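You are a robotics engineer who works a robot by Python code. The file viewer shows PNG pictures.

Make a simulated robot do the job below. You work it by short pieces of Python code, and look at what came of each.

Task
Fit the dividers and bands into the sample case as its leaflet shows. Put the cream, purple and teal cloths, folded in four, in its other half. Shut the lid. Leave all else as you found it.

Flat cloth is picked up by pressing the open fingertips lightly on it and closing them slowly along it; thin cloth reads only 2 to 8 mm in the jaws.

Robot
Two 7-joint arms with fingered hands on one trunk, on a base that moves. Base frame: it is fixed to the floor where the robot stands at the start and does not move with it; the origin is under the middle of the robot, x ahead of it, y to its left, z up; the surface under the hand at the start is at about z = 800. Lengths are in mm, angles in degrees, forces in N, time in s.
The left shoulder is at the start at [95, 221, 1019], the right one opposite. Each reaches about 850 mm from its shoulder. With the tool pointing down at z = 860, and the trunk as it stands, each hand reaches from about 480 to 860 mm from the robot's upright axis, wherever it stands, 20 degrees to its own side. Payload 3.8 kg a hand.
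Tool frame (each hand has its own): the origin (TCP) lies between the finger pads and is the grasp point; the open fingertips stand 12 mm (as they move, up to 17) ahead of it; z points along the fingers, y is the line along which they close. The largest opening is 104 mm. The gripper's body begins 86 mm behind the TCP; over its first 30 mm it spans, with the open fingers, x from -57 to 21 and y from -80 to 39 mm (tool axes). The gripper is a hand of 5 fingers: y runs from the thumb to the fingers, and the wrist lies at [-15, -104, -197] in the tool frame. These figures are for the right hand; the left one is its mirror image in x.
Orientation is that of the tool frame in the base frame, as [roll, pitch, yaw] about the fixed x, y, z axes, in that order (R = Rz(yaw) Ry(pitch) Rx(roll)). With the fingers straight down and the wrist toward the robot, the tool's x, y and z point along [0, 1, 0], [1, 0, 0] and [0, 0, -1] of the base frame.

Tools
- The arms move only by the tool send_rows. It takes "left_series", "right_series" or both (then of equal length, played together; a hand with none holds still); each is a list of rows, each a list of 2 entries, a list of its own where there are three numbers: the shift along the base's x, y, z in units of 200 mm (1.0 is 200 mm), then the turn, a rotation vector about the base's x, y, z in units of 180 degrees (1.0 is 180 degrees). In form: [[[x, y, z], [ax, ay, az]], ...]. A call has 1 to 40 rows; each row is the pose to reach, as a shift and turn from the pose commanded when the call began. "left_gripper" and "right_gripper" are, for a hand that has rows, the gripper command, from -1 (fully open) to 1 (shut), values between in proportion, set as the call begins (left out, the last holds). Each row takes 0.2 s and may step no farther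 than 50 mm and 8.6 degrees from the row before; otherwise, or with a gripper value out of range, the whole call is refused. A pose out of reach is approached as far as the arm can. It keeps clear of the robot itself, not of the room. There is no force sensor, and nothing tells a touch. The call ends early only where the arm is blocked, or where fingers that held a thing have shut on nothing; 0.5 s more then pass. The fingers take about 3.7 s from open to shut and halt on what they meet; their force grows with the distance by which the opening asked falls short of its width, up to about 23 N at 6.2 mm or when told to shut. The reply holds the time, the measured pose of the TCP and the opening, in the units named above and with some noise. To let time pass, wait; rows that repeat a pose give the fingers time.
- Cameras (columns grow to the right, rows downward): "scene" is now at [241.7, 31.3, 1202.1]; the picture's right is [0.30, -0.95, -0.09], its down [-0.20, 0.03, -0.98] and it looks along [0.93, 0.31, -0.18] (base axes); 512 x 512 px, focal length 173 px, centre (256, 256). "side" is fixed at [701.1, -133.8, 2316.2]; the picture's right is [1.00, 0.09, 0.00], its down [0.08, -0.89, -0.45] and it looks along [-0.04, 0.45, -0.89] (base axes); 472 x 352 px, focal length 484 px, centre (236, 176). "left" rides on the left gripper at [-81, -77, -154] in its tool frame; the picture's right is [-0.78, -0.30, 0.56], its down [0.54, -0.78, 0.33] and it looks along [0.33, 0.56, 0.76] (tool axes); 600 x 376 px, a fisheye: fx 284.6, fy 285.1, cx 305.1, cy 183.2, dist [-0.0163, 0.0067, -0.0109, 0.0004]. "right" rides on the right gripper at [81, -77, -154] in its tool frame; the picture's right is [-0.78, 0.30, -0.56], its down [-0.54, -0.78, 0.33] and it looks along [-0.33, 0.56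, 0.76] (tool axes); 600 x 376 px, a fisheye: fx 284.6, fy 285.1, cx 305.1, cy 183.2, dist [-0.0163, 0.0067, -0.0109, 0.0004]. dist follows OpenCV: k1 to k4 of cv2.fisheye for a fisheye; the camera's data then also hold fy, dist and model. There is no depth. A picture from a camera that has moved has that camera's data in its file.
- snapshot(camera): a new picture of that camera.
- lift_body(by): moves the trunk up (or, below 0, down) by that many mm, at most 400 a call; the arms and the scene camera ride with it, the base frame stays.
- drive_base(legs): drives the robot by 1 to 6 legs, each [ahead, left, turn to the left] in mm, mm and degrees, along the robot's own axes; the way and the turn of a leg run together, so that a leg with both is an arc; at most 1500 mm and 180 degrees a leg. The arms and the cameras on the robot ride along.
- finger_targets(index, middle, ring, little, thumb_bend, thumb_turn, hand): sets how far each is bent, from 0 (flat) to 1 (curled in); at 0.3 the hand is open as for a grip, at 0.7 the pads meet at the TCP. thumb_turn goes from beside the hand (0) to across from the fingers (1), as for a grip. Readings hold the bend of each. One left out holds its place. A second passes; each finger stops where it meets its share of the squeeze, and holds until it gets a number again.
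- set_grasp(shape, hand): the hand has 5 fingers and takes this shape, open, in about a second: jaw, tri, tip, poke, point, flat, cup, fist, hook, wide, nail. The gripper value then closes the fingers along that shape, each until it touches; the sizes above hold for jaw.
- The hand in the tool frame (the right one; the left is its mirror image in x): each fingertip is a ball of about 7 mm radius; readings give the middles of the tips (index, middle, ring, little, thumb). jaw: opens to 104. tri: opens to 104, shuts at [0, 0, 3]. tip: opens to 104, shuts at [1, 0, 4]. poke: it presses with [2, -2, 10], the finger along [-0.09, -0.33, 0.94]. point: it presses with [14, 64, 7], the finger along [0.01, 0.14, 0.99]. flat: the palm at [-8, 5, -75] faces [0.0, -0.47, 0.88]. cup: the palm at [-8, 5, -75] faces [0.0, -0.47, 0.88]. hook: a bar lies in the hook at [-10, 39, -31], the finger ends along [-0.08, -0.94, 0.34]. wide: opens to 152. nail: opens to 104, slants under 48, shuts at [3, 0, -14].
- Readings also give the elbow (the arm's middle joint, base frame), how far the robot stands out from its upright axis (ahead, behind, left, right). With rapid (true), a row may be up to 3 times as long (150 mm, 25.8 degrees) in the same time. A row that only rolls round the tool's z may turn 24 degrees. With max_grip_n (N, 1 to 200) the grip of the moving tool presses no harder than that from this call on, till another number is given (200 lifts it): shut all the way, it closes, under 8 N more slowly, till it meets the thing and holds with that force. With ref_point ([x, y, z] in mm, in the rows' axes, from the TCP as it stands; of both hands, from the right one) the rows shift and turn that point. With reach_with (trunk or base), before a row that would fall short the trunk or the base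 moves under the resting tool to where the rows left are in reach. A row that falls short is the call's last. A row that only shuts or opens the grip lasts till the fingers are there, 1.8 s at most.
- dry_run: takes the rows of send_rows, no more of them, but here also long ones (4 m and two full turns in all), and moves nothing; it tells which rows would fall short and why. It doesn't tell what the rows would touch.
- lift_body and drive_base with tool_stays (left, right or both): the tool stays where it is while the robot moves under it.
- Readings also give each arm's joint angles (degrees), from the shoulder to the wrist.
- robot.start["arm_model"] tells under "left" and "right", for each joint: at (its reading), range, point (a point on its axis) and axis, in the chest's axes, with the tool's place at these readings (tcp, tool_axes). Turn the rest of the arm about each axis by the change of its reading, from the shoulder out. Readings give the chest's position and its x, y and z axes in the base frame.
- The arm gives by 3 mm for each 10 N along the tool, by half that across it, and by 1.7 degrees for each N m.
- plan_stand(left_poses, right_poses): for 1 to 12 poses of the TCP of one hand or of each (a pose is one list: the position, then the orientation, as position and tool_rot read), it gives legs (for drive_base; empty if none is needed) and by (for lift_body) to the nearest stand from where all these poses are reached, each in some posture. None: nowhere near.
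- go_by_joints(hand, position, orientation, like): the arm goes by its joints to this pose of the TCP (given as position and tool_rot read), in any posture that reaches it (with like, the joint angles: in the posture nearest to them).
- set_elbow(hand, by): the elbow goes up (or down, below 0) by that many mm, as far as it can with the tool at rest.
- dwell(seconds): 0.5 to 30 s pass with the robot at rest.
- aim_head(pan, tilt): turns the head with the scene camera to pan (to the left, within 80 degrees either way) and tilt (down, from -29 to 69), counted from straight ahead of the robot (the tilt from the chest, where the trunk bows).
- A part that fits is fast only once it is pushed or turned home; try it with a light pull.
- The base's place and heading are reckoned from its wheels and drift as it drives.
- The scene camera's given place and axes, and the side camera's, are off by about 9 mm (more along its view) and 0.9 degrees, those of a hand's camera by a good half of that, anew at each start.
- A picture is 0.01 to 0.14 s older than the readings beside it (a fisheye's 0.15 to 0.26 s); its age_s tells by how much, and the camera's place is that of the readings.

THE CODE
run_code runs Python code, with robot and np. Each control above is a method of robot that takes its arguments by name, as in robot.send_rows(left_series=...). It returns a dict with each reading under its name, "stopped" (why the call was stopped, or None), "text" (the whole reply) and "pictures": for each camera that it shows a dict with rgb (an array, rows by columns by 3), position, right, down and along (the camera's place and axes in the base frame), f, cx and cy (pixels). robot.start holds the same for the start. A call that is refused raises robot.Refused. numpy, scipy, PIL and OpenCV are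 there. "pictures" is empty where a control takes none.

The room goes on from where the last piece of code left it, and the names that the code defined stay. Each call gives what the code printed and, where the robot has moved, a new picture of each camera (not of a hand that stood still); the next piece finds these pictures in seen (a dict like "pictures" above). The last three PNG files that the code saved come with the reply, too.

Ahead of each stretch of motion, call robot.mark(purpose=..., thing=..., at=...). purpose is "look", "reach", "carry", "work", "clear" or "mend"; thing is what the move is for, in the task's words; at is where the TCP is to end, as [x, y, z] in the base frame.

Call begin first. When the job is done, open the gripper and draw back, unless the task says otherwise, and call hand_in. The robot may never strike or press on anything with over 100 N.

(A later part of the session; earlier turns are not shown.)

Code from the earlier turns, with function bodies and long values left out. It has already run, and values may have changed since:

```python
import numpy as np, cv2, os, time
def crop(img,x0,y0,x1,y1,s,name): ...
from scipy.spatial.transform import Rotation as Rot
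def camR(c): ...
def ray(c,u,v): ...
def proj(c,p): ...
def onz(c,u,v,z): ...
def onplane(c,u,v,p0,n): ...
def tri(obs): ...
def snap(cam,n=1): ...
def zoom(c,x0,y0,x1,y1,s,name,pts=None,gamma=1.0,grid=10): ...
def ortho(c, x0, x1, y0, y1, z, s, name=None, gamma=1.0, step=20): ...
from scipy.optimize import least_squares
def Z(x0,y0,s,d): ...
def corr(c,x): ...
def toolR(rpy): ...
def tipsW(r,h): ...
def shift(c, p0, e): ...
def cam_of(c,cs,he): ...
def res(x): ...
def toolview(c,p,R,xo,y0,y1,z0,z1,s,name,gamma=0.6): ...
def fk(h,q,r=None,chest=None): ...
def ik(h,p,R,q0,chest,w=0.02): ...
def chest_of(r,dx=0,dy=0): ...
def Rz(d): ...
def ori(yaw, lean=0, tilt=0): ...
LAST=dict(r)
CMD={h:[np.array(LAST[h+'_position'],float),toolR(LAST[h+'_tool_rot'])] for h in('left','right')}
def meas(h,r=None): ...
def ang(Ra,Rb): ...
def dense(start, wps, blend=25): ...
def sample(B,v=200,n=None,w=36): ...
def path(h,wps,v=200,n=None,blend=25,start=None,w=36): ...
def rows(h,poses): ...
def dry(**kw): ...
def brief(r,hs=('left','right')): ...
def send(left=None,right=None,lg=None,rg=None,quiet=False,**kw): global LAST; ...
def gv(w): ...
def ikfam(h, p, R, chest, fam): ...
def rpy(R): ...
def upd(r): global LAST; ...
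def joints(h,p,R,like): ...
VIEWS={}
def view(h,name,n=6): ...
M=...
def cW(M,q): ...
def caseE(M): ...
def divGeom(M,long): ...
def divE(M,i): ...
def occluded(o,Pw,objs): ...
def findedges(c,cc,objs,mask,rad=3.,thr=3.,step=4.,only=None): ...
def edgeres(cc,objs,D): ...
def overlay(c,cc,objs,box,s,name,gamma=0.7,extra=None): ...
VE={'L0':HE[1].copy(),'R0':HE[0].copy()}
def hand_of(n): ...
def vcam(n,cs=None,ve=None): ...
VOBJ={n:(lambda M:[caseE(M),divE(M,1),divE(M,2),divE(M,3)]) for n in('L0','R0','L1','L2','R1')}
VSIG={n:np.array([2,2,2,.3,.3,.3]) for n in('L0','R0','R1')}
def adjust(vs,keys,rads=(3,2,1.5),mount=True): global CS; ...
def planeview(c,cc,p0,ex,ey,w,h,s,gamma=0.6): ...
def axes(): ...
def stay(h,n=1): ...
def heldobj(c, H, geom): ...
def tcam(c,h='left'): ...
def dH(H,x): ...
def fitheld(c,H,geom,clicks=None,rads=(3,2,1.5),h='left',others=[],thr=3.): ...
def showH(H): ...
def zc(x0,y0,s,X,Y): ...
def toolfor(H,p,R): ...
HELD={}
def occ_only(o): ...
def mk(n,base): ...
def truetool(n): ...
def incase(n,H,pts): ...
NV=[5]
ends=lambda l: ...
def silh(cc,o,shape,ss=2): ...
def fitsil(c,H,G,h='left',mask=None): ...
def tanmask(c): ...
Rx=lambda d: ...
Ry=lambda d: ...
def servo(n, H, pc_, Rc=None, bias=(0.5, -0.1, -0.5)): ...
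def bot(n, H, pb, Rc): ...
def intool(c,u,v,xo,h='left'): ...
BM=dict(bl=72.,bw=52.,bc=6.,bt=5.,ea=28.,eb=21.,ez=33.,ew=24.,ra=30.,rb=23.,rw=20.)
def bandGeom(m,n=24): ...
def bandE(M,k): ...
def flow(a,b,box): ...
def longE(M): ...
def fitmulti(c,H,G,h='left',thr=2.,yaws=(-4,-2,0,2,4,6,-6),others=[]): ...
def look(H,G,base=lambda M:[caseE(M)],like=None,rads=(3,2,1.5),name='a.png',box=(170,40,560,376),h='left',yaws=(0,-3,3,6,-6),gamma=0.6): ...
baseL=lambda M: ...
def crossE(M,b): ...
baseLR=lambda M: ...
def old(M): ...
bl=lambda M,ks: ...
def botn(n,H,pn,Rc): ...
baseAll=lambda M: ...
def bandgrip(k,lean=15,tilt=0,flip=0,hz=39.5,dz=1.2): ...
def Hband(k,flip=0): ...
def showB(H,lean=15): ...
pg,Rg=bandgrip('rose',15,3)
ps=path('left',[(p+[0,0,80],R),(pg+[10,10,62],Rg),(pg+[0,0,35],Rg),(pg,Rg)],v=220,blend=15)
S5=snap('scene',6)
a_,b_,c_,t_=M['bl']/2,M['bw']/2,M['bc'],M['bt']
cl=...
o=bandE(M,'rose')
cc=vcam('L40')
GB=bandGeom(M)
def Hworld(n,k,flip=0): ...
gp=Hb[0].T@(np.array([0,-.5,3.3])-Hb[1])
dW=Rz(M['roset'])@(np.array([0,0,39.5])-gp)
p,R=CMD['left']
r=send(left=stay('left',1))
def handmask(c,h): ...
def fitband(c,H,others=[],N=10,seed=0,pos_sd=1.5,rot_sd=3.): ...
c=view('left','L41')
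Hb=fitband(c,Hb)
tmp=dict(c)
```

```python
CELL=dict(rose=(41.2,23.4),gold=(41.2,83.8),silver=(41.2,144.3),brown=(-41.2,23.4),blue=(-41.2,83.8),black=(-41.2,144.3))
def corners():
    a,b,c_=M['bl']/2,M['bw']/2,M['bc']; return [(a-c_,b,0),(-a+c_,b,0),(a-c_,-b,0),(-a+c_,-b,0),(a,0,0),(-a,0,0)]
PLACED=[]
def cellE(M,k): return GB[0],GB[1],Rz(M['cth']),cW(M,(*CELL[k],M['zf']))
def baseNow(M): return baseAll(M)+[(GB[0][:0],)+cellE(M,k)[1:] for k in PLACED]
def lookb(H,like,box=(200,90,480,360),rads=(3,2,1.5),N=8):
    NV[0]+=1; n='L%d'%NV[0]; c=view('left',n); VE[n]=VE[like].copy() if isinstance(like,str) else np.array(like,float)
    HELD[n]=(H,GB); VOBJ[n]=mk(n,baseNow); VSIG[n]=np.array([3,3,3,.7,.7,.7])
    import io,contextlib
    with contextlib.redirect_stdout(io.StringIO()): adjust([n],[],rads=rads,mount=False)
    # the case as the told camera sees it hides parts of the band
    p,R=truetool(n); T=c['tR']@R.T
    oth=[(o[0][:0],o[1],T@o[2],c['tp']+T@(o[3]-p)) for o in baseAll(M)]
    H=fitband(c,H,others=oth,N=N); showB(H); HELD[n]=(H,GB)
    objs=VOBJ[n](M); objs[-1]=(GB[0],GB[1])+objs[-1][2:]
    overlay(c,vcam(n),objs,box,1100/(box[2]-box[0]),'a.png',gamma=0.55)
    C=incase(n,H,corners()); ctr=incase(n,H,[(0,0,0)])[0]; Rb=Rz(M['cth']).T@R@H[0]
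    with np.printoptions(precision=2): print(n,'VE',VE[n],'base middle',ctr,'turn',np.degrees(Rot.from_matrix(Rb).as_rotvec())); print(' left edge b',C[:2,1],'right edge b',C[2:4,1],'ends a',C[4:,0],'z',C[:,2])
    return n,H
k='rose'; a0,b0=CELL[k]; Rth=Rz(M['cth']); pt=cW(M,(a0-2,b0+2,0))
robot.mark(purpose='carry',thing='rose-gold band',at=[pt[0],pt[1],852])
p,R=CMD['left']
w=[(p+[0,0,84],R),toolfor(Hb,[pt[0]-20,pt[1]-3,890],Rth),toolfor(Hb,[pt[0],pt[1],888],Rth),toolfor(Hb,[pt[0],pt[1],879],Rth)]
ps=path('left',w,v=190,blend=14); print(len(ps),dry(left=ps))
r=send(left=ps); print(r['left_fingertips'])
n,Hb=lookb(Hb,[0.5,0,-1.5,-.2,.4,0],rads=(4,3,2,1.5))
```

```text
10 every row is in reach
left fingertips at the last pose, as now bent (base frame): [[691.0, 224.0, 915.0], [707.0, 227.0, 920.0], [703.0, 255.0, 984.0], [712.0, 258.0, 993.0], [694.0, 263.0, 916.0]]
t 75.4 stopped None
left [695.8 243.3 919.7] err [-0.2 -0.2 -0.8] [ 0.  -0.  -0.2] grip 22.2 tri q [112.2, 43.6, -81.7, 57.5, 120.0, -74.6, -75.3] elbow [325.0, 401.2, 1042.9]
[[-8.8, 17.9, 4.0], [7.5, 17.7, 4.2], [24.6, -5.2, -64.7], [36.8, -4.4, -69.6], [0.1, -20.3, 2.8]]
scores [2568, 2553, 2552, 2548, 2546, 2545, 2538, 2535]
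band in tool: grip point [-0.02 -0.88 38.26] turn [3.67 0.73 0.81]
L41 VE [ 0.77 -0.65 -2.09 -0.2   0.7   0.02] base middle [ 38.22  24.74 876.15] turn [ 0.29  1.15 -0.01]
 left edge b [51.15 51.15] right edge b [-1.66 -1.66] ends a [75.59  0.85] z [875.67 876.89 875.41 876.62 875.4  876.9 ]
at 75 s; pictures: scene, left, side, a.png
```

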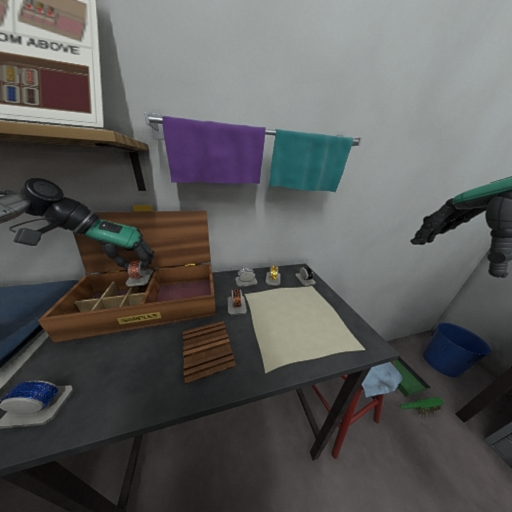

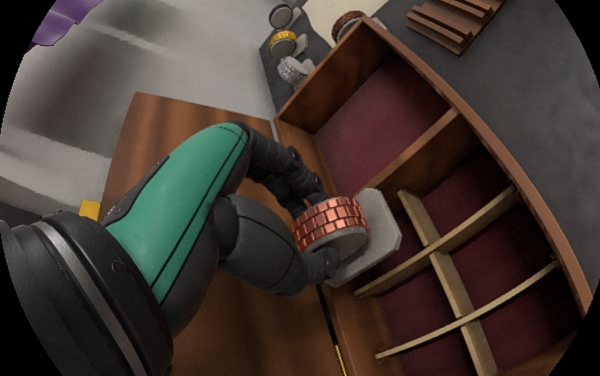

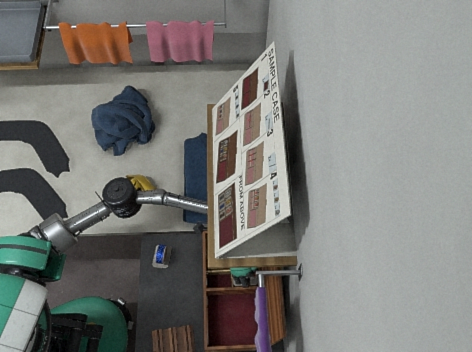

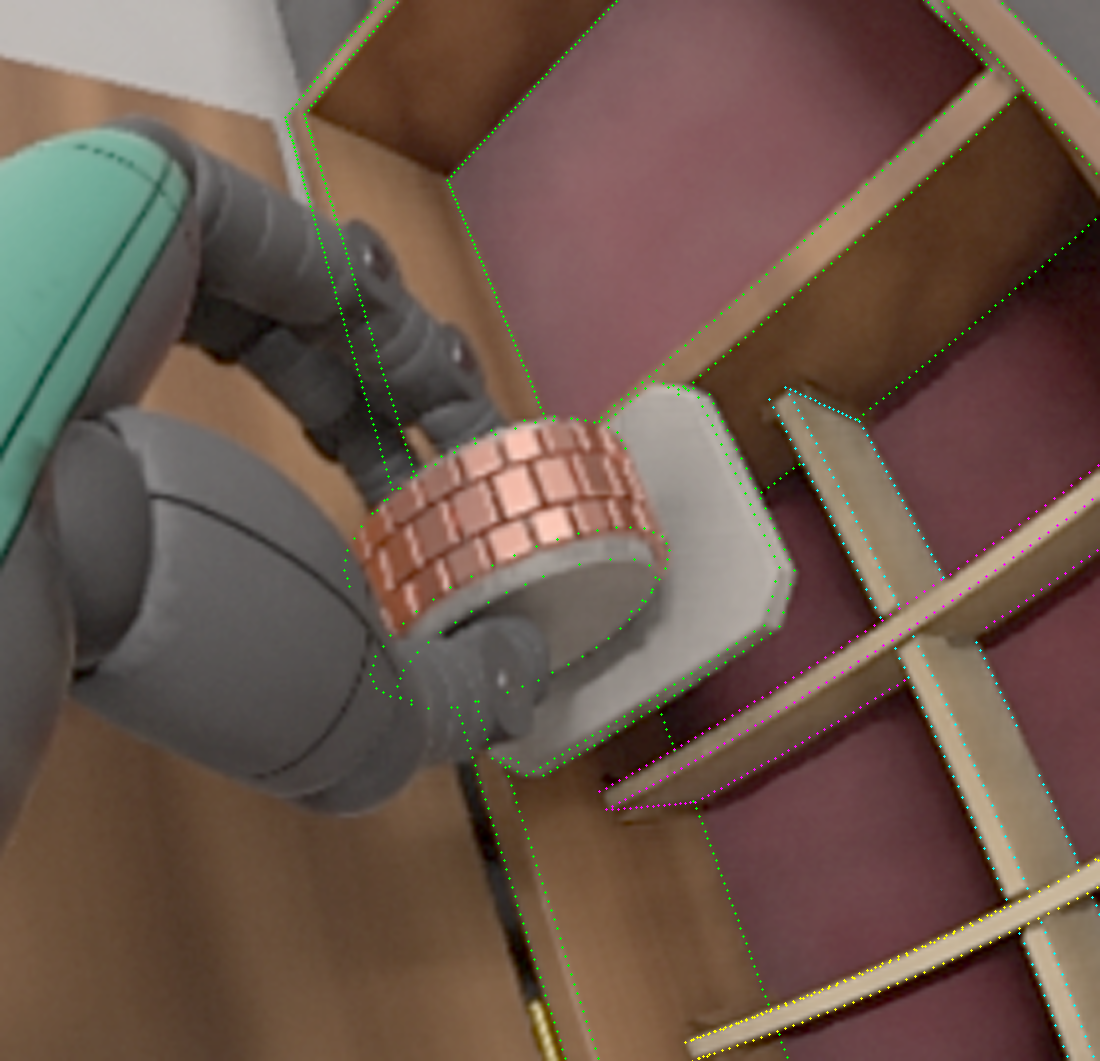

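```python
a=servo(n,Hb,(a0-1.5,b0+1.2,864)); b=servo(n,Hb,(a0,b0+0.1,853)); d=servo(n,Hb,(a0,b0+0.1,848.5))
r=send(left=path('left',[a,b,d],n=5,blend=3))
n,Hb=lookb(Hb,n,N=4)
```

```text
t 76.7 stopped None
left [697.7 243.  891.8] err [ 0.1  0.3 -0.7] [-0.  0.  0.] grip 22.3 tri q [110.5, 45.3, -84.2, 60.1, 121.4, -70.0, -77.2] elbow [320.8, 408.0, 1034.0]
scores [2560, 2554, 2548, 2545]
band in tool: grip point [-0.2  -1.07 38.36] turn [3.72 0.78 0.72]
L42 VE [ 0.54 -0.1  -0.24 -0.09  0.51 -0.06] base middle [ 41.01  24.84 850.01] turn [ 0.14 -0.12 -0.16]
 left edge b [51.16 51.33] right edge b [-1.65 -1.48] ends a [78.39  3.63] z [850.13 850.01 850.01 849.88 850.08 849.93]
at 77 s; pictures: scene, left, side, a.png
```

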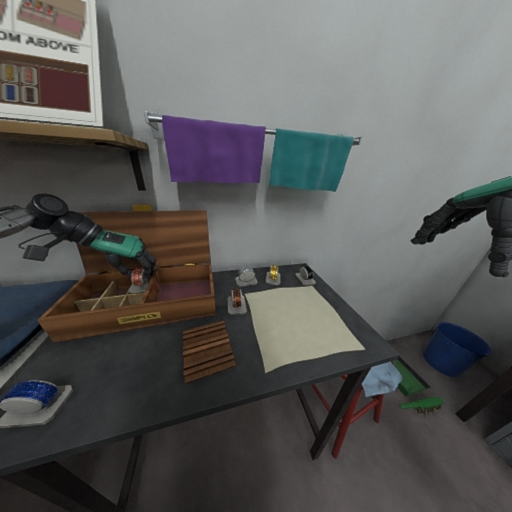

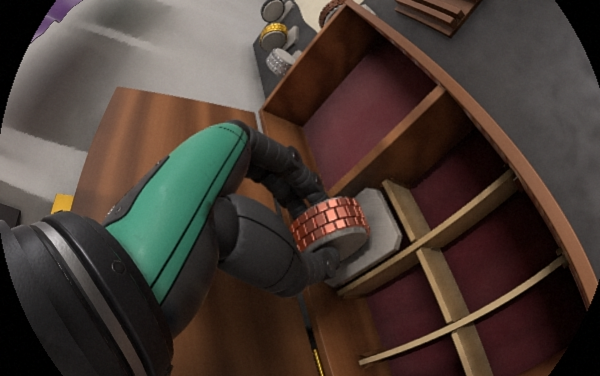

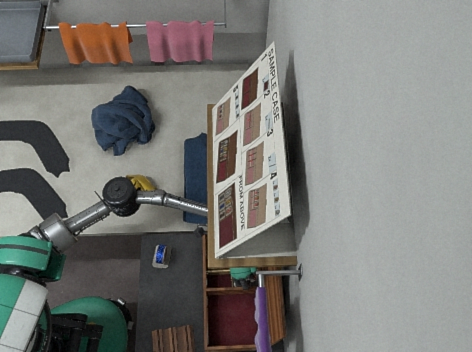

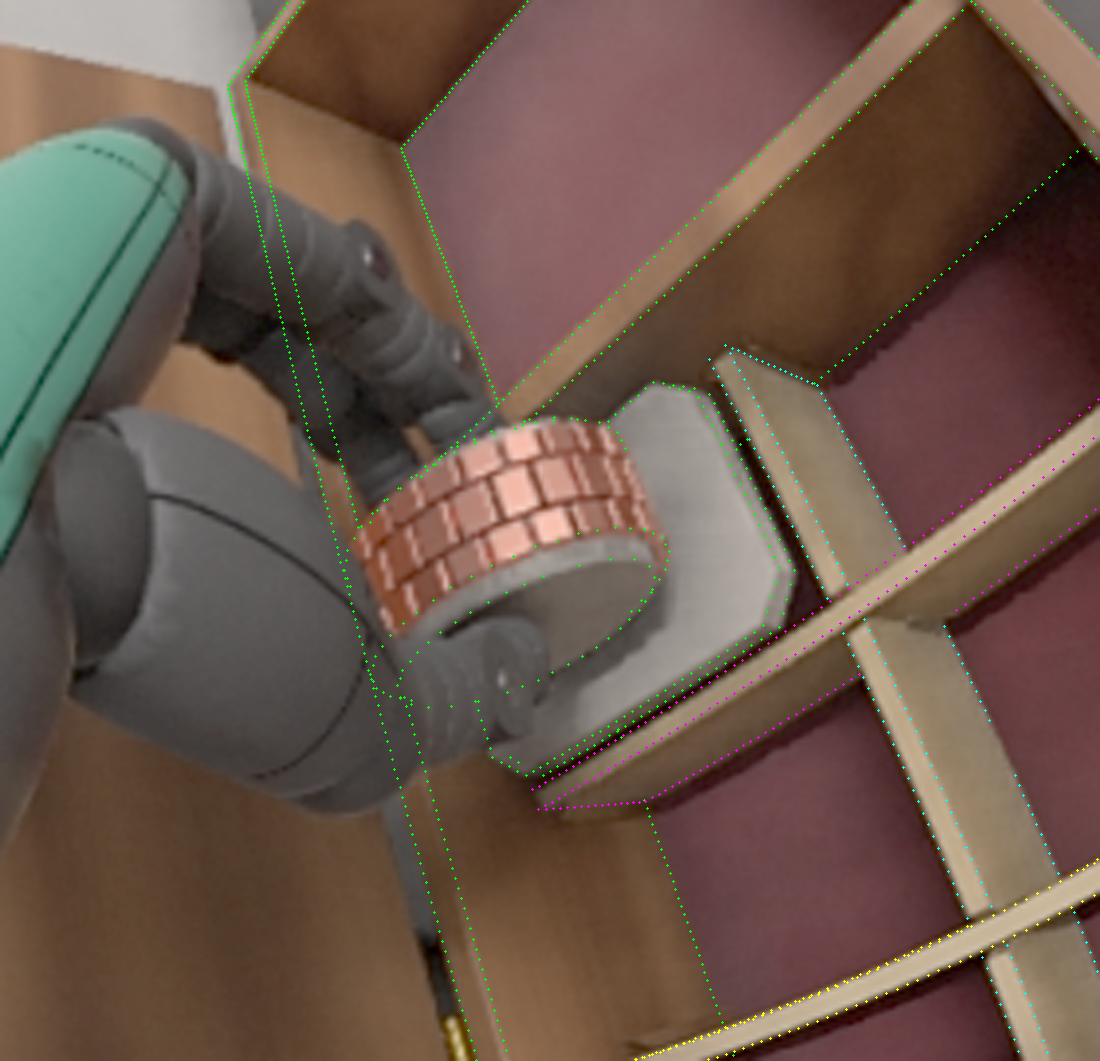

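```python
VE[n][2]=-1.6
def S_(z,lean=0,db=0,da=0): return servo(n,Hb,(a0+da,b0+db,z),Rx(-lean))
ps=[S_(846.5,0,0.1),S_(842,0.5,0.1),S_(836,2,0.2),S_(829,4.5,0.4),S_(823,6.3,0.6),S_(820,6.5,0.6)]
r=send(left=ps)
n,Hb=lookb(Hb,n,N=3)
```

```text
t 78.1 stopped None
left [697.4 247.3 867.6] err [0.5 0.2 4.1] [-0.2 -0.3  0.1] grip 22.5 tri q [104.1, 47.7, -80.3, 60.1, 126.6, -66.8, -82.3] elbow [313.0, 418.0, 1012.0]
scores [1219, 1216, 1187]
band in tool: grip point [ 0.75 -1.23 38.15] turn [ 3.29 -0.94  2.79]
L43 VE [ 0.63  0.03 -1.39  0.97  0.68 -0.16] base middle [ 41.58  24.91 824.93] turn [-6.15 -1.78  2.27]
 left edge b [52.39 49.89] right edge b [-0.08 -2.57] ends a [78.91  4.25] z [822.96 821.22 828.65 826.91 826.01 823.86]
at 78 s; pictures: scene, left, side, a.png
```

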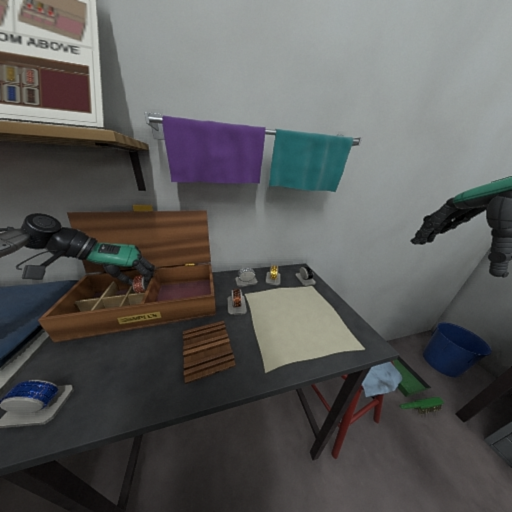

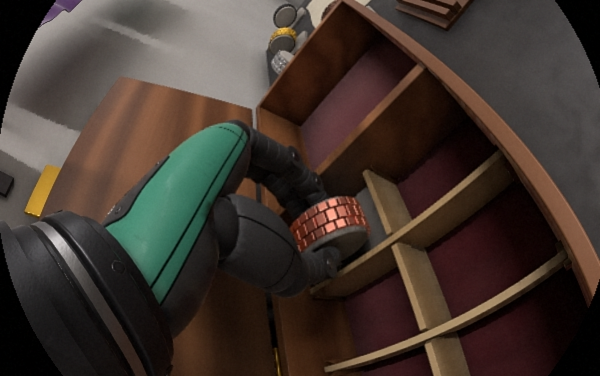

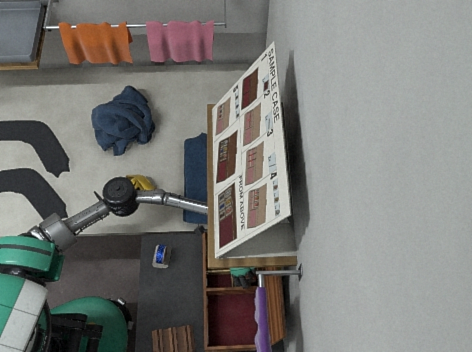

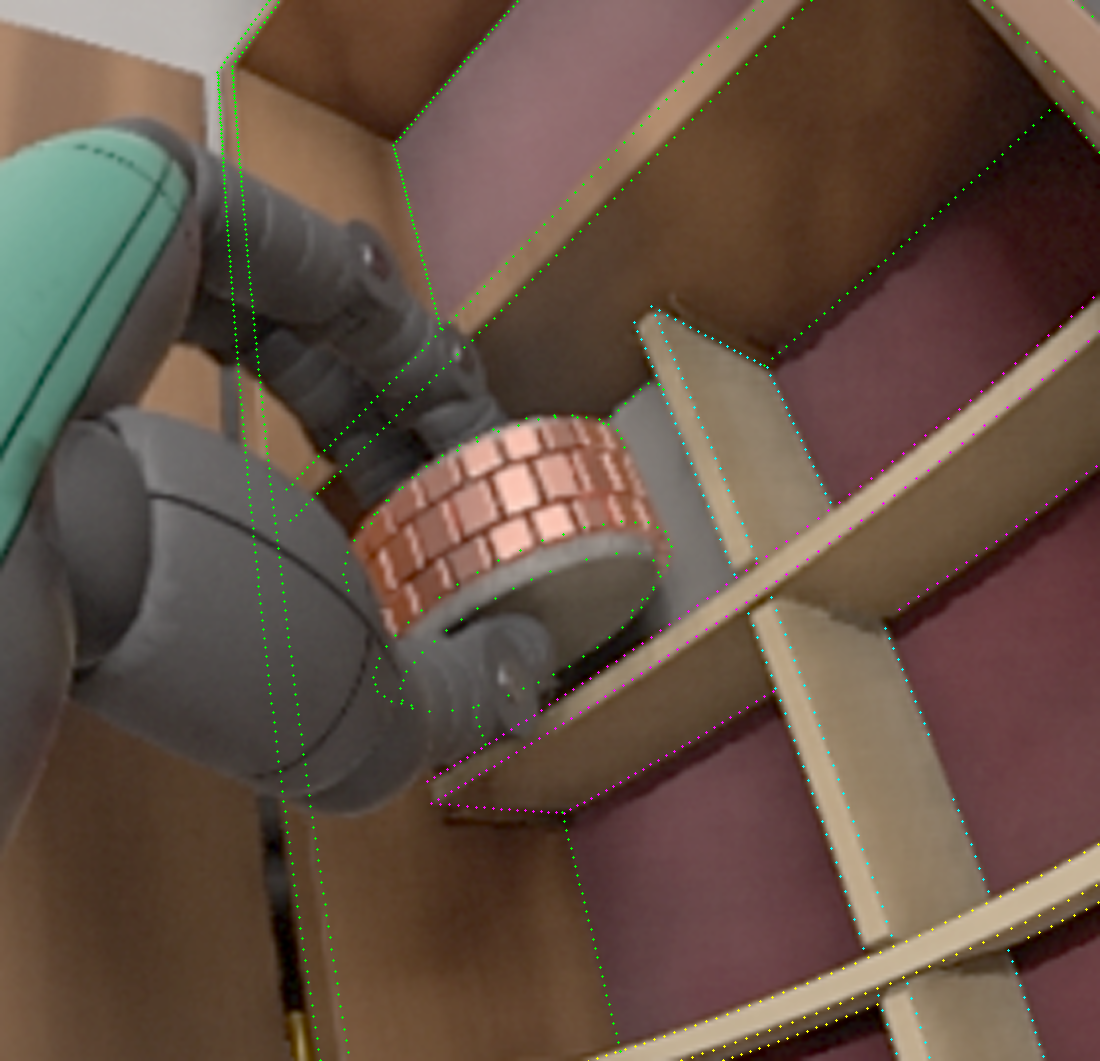

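```python
I_=(np.eye(3),np.zeros(3))
print(LAST['left_fingertips'],LAST['left_bend'])
print(incase(n,I_,LAST['left_fingertips']))
c=VIEWS[n]
for nm,(X,Y),xo in(('PIP',(372,258),-18),('DIP',(455,352),-16.5),('tDIP',(508,682),-8)):
    q=intool(c,*zc(200,90,1100/280,X,Y),xo); print(nm,q,incase(n,I_,[q]))
S6=snap('scene',8); zoom(S6,90,225,190,305,12,'a.png',gamma=0.55)
D2=snap('side',8); zoom(D2,200,255,280,310,14,'b.png',gamma=0.55)
```

```text
[[-8.8, 17.9, 4.0], [9.0, 17.0, 4.6], [25.6, -4.7, -64.3], [36.8, -4.4, -69.6], [-1.2, -20.7, 2.6]] [0.61, 0.62, 1.0, 1.0, 0.61, 1.0]
[[ 32.6   9.2 862.9]
 [ 49.9  10.6 867.1]
 [ 47.1  43.6 933.4]
 [ 56.4  44.6 941.5]
 [ 40.   47.8 860. ]]
PIP [-18.   38.3 -28.5] [[ 14.6  -6.  894.5]]
DIP [-16.5  30.1  -5.6] [[ 22.4  -1.5 871.9]]
tDIP [ -8.  -28.9 -12.1] [[ 29.5  58.  870.7]]
at 78 s; pictures: a.png, b.png
```

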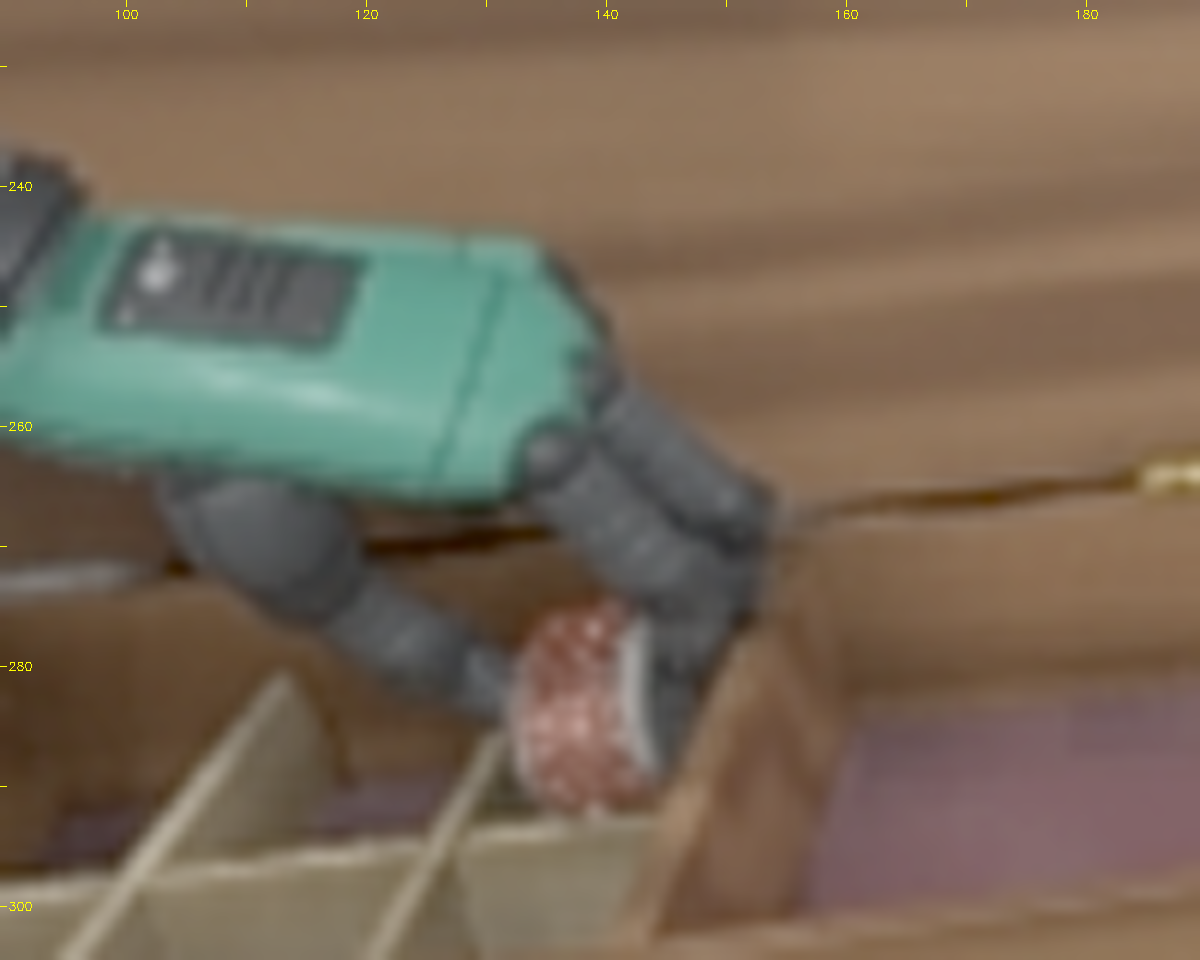

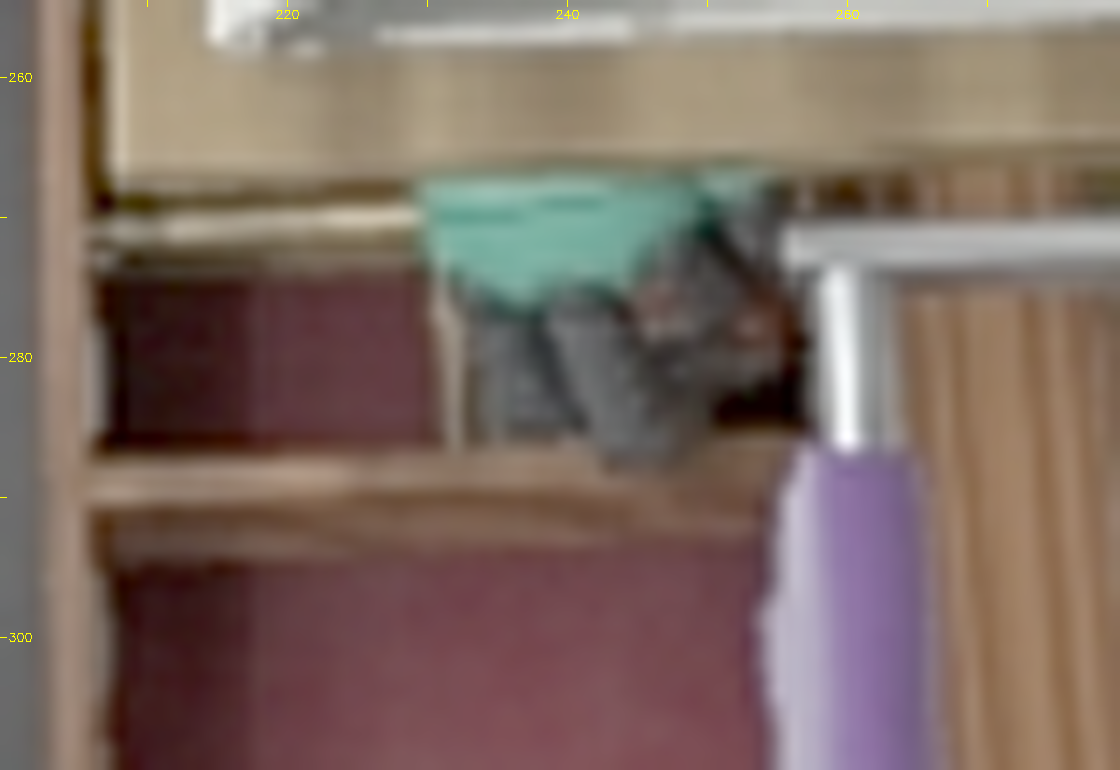

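```python
n='L42'; Hb=HELD['L42'][0]
r=send(left=[S_(823,9,0.8),S_(821,11.5,0.8)])
robot.mark(purpose='clear',thing='rose-gold band',at=[697,250,920])
r=upd(robot.finger_targets(thumb_bend=0.55,hand='left')); brief(r,('left',)); print(r['left_fingertips'],r['left_bend'])
NV[0]+=1; n='L%d'%NV[0]; c=view('left',n); VE[n]=VE['L42'].copy(); VOBJ[n]=lambda M:baseAll(M)+[(GB[0][:0],)+cellE(M,'rose')[1:]]; VSIG[n]=np.array([3,3,3,.7,.7,.7]); adjust([n],[],mount=False)
overlay(c,vcam(n),baseAll(M)+[cellE(M,'rose')],(240,120,440,320),5.5,'a.png',gamma=0.55)
```

```text
t 78.9 stopped None
left [696.6 250.5 865.6] err [ 0.2 -0.3  1.5] [0.2 0.  0.1] grip 22.2 tri q [101.4, 48.7, -77.6, 59.1, 130.3, -66.8, -85.2] elbow [309.0, 421.1, 1002.8]
t 80.1 stopped None
left [696.9 247.8 867.2] err [ 0.5 -3.   3.1] [ 0.1 -0.1 -0.1] grip 28.8 fingers q [101.4, 48.5, -77.5, 59.0, 130.4, -66.9, -85.3] elbow [309.8, 421.1, 1002.9]
[[-9.9, 17.9, 4.8], [8.2, 17.5, 4.9], [25.6, -4.7, -64.3], [36.2, -5.1, -69.3], [-0.6, -24.9, 1.3]] [0.61, 0.61, 1.0, 1.0, 0.54, 1.0]
{}
[[-1.18  1.11 -3.2  -0.01 -0.35 -0.21]
 [-6.13  3.26  2.44 -0.13 -0.13 -0.69]]
L44 [-0.2   0.32 -2.93  0.11  0.52  0.02] 706 med 0.34
at 80 s; pictures: scene, left, side, a.png
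```

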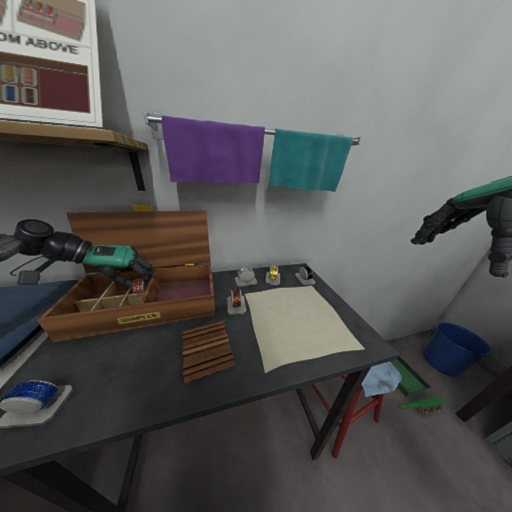

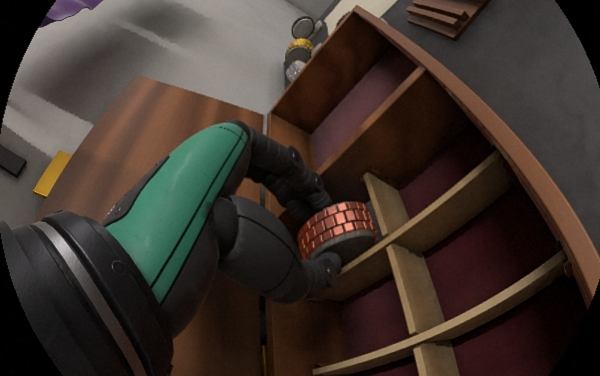

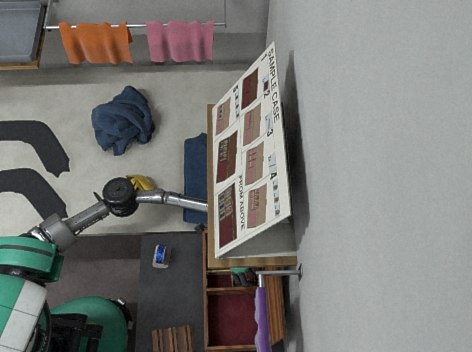

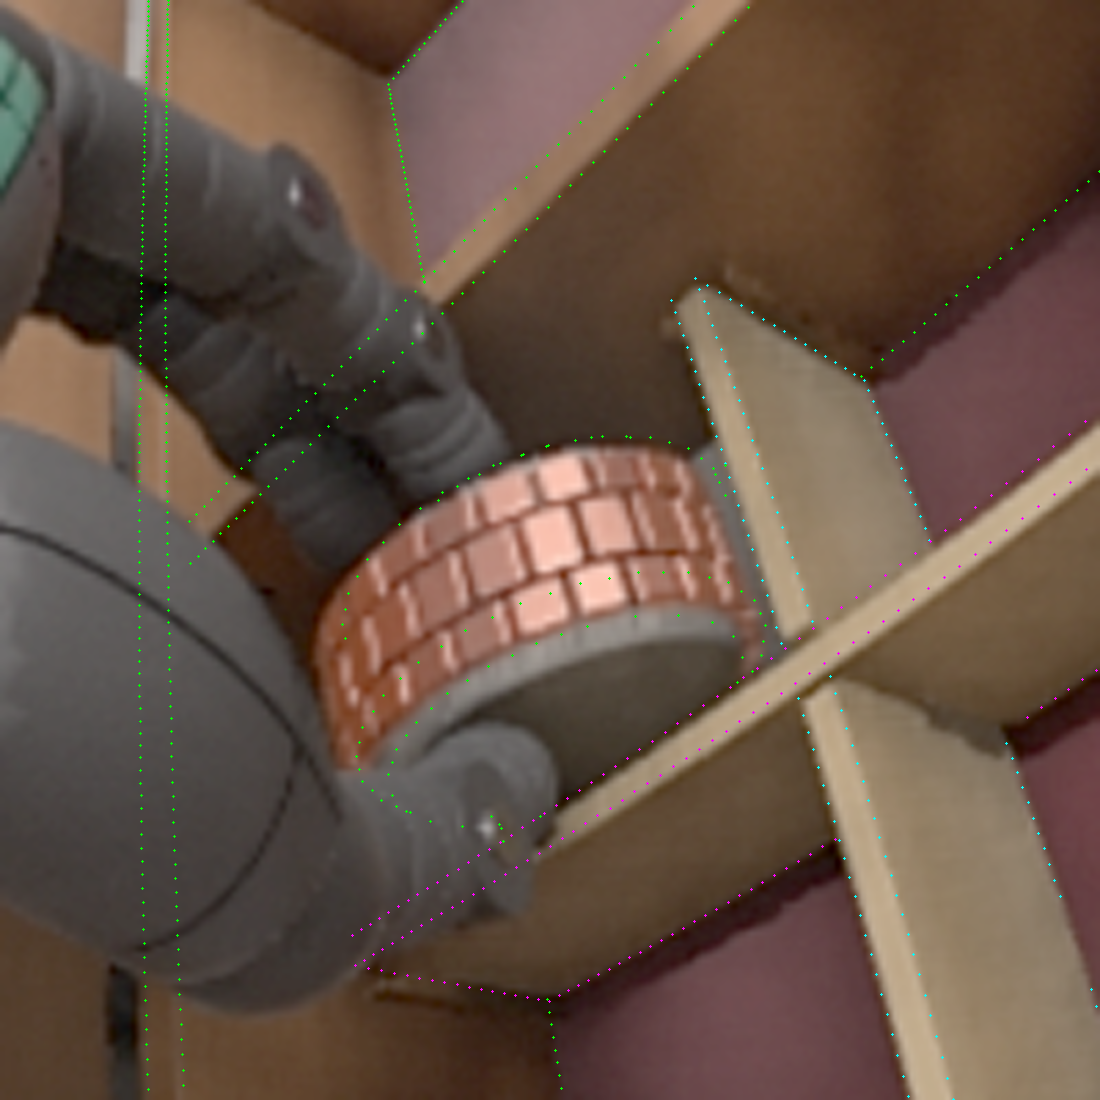

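```python
p,R=CMD['left']
r=send(left=path('left',[(p+[0,-1.5,8],R),(p+[0,-1,25],R),(p+[-8,0,65],R)],v=110,blend=4)); print(r['left_fingertips'])
def lookplaced(k,like):
    NV[0]+=1; n='L%d'%NV[0]; c=view('left',n); VE[n]=VE[like].copy() if isinstance(like,str) else np.array(like,float)
    VOBJ[n]=lambda M:baseAll(M)+[(GB[0][:0],)+cellE(M,j)[1:] for j in set(PLACED+[k])]; VSIG[n]=np.array([3,3,3,.7,.7,.7]); adjust([n],[],rads=(4,3,2,1.5),mount=False)
    overlay(c,vcam(n),baseAll(M)+[cellE(M,j) for j in set(PLACED+[k])],(230,100,530,376),4,'a.png',gamma=0.55); return n
n=lookplaced('rose','L42')
```

```text
t 81.8 stopped None
left [688.9 251.2 928.7] err [ 0.5  0.4 -0.4] [ 0.2 -0.1  0. ] grip 31.5 fingers q [108.8, 49.7, -78.8, 60.5, 130.5, -70.7, -79.9] elbow [306.1, 425.1, 1029.1]
[[-9.6, 18.4, 3.5], [8.2, 17.5, 4.9], [25.6, -4.7, -64.3], [36.2, -5.1, -69.3], [-0.6, -26.8, 3.3]]
{}
[[-1.18  1.11 -3.2  -0.01 -0.35 -0.21]
 [-6.13  3.26  2.44 -0.13 -0.13 -0.69]]
L45 [ 0.53 -0.3  -2.71 -0.09  0.21 -0.06] 816 med 0.27
at 82 s; pictures: scene, left, side, a.png
```

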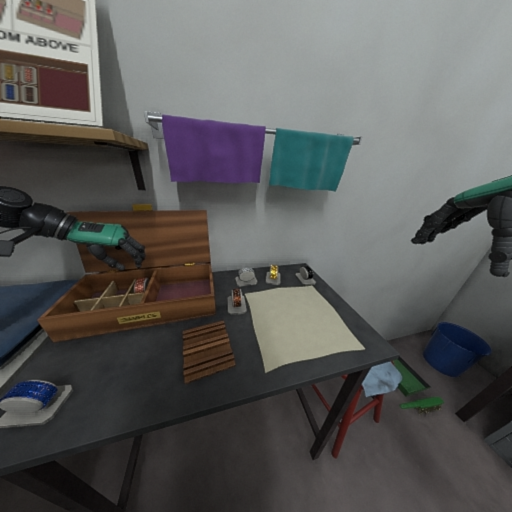

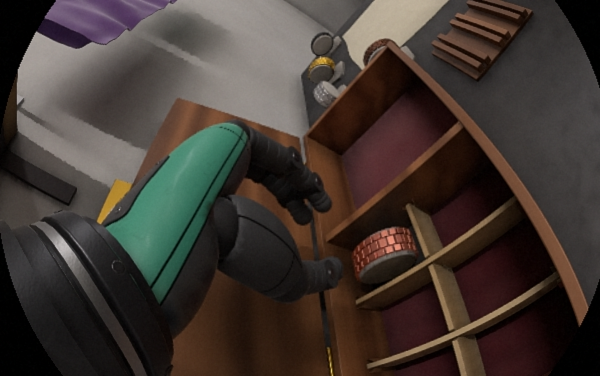

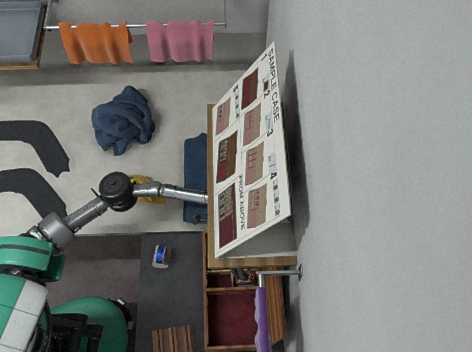

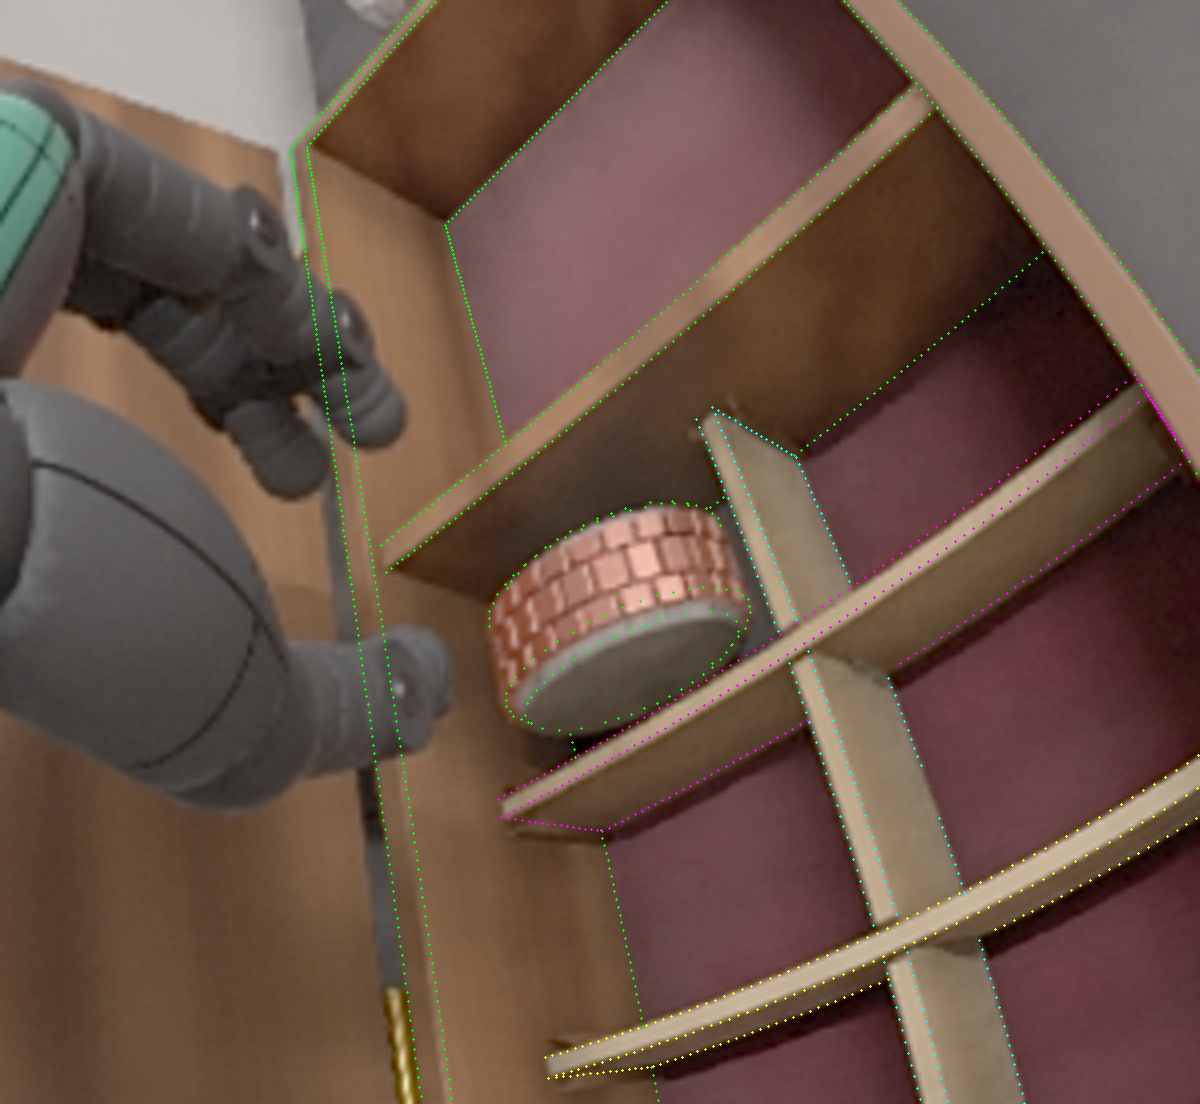

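```python
PLACED.append('rose')
def cellpose(k,lean,z=852):
    return cW(M,(*CELL[k],z)),ori(M['cth']-90,lean)
q0=[110,45,-80,70,115,-75,-70]
for dx,dy in((80,-130),(100,-130),(100,-150),(120,-140)):
    print(dx,dy)
    for k,lean in(('silver',18),('gold',20),('brown',15),('black',18)):
        out=[]
        for p,R in(bandgrip(k,lean),cellpose(k,lean),cellpose(k,lean,925)):
            q,e=ik('left',p,R,np.array(q0 if R[0,1]<.7 else [115,20,-100,80,60,-84,70],float),chest_of(LAST,dx,dy),w=0.0005); out.append((np.round(q).astype(int).tolist(),round(e)))
        print('  ',k,out)
print(LAST['stands out'],LAST['robot x, y, heading'],LAST['chest position'])
```

```text
80 -130
   silver [([118, 13, -102, 73, 62, -85, 64], 0), ([95, 66, -64, 53, 116, -87, -102], 0), ([113, 65, -79, 49, 120, -92, -99], 0)]
   gold [([99, 11, -68, 54, 98, -70, -75], 0), ([85, 68, -53, 69, 112, -81, -92], 0), ([105, 68, -68, 66, 116, -85, -89], 0)]
   brown [([91, 52, -67, 107, 95, -65, -42], 0), ([61, 77, -32, 96, 112, -77, -75], 0), ([94, 79, -59, 93, 118, -82, -71], 0)]
   black [([107, -5, -83, 47, 92, -54, -40], 0), ([48, 82, -19, 80, 118, -84, -94], 0), ([102, 84, -68, 77, 123, -89, -91], 0)]
100 -130
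   silver [([120, 15, -104, 80, 64, -85, 68], 0), ([91, 71, -60, 60, 117, -86, -100], 0), ([112, 70, -78, 57, 121, -91, -97], 0)]
   gold [([97, 15, -68, 62, 97, -69, -70], 0), ([78, 72, -47, 75, 112, -80, -90], 0), ([102, 72, -66, 72, 117, -85, -87], 0)]
   brown [([91, 55, -66, 112, 94, -64, -39], 0), ([45, 79, -17, 100, 113, -77, -74], 0), ([86, 82, -50, 97, 119, -82, -71], 0)]
   black [([106, -1, -83, 56, 88, -55, -33], 0), ([93, 91, -72, 85, 127, -78, -98], 0), ([92, 88, -58, 82, 124, -88, -90], 0)]
100 -150
   silver [([120, 19, -103, 82, 63, -85, 67], 0), ([95, 70, -64, 54, 118, -88, -103], 0), ([115, 68, -80, 50, 121, -94, -101], 0)]
   gold [([97, 18, -67, 65, 97, -70, -70], 0), ([81, 71, -49, 70, 114, -82, -93], 0), ([105, 72, -69, 67, 118, -86, -90], 0)]
   brown [([89, 57, -64, 112, 96, -65, -42], 0), ([44, 80, -15, 97, 114, -78, -77], 0), ([88, 83, -53, 94, 120, -83, -74], 0)]
   black [([104, 3, -81, 61, 86, -56, -33], 0), ([73, 90, -51, 80, 128, -80, -100], 0), ([101, 87, -67, 77, 124, -91, -93], 0)]
120 -140
   silver [([122, 19, -105, 87, 64, -86, 71], 0), ([86, 75, -57, 64, 118, -86, -100], 0), ([112, 74, -78, 60, 122, -92, -97], 0)]
   gold [([96, 20, -68, 71, 96, -68, -66], 0), ([70, 75, -40, 78, 114, -80, -91], 0), ([100, 76, -64, 75, 118, -85, -87], 0)]
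   brown [([89, 59, -65, 117, 95, -64, -39], 0), ([86, 91, -65, 103, 123, -70, -79], 0), ([64, 86, -28, 100, 120, -82, -71], 0)]
   black [([104, 4, -81, 66, 83, -56, -28], 0), ([105, 95, -84, 86, 128, -79, -99], 0), ([93, 92, -60, 84, 126, -89, -92], 0)]
[730.0, 320.0, 480.0, 580.0] [-2.2, -0.9, -0.4] [57.3, -0.1, 1030.5]
at 82 s; pictures: none, as the robot has not moved
```

```python
def resync(hs=('left','right')):
    for h in hs:
        p,R=meas(h); CMD[h]=[p,R]
def drive(legs,**kw):
    global LAST
    b0=np.array(LAST['robot x, y, heading']); r=upd(robot.drive_base(legs=legs,**kw)); b1=np.array(r['robot x, y, heading'])
    Rr=Rz(b1[2]-b0[2])
    for h in('left','right'):
        if kw.get('tool_stays') in(h,'both'): continue
        p,R=CMD[h]; CMD[h]=[Rr@(p-[b0[0],b0[1],0])+[b1[0],b1[1],0],Rr@R]
    print(b1); brief(r); return r
robot.mark(purpose='reach',thing='silver band',at=[754,-75,848])
ps=path('left',[([610,130,945],ori(-20,17))],v=220); print(len(ps),dry(left=ps))
send(left=ps,lg=gv(48))
r=drive([[72,-135,0]])
print(r['left_shape'],r['left_fingertips'])
NV[0]+=1; n='L%d'%NV[0]; c=view('left',n)
overlay(c,tcam(c),[caseE(M)]+bl(M,['brown','silver','gold','black']),(0,0,600,376),2.2,'a.png')
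```

```text
11 every row is in reach
left fingertips at the last pose, as now bent (base frame): [[624.0, 117.0, 938.0], [630.0, 133.0, 942.0], [608.0, 136.0, 1014.0], [610.0, 145.0, 1022.0], [585.0, 140.0, 942.0]]
t 84.4 stopped None
left [610.8 129.6 944.7] err [ 0.8 -0.4 -0.3] [-0.1 -0.3  0.2] grip 46.6 tri q [131.2, 42.4, -99.0, 103.9, 72.2, -74.5, 39.3] elbow [312.0, 396.0, 1112.0]
[  71.7 -129.1   -0.2]
t 86.4 stopped None
left [681.8  -4.  944.9] err [-1.6 -7.9 -0.1] [-0.1 -0.3 -0.2] grip 46.6 tri q [131.2, 42.4, -99.0, 103.9, 72.3, -74.5, 39.1] elbow [383.1, 261.9, 1112.1]
right [ 520.4 -534.1 1060.2] err [-4.9 -7.5  0.2] [-0.2 -0.  -0.1] grip 103.6 jaw q [120.7, 89.8, -59.9, 112.3, -87.6, 96.0, -157.6] elbow [188.0, -646.9, 1041.1]
tri [[-7.5, 31.0, 5.4], [8.4, 30.6, 4.0], [24.9, -6.8, -55.1], [36.2, -7.6, -62.1], [0.1, -31.7, 3.1]]
at 86 s; pictures: scene, right, left, side, a.png
```

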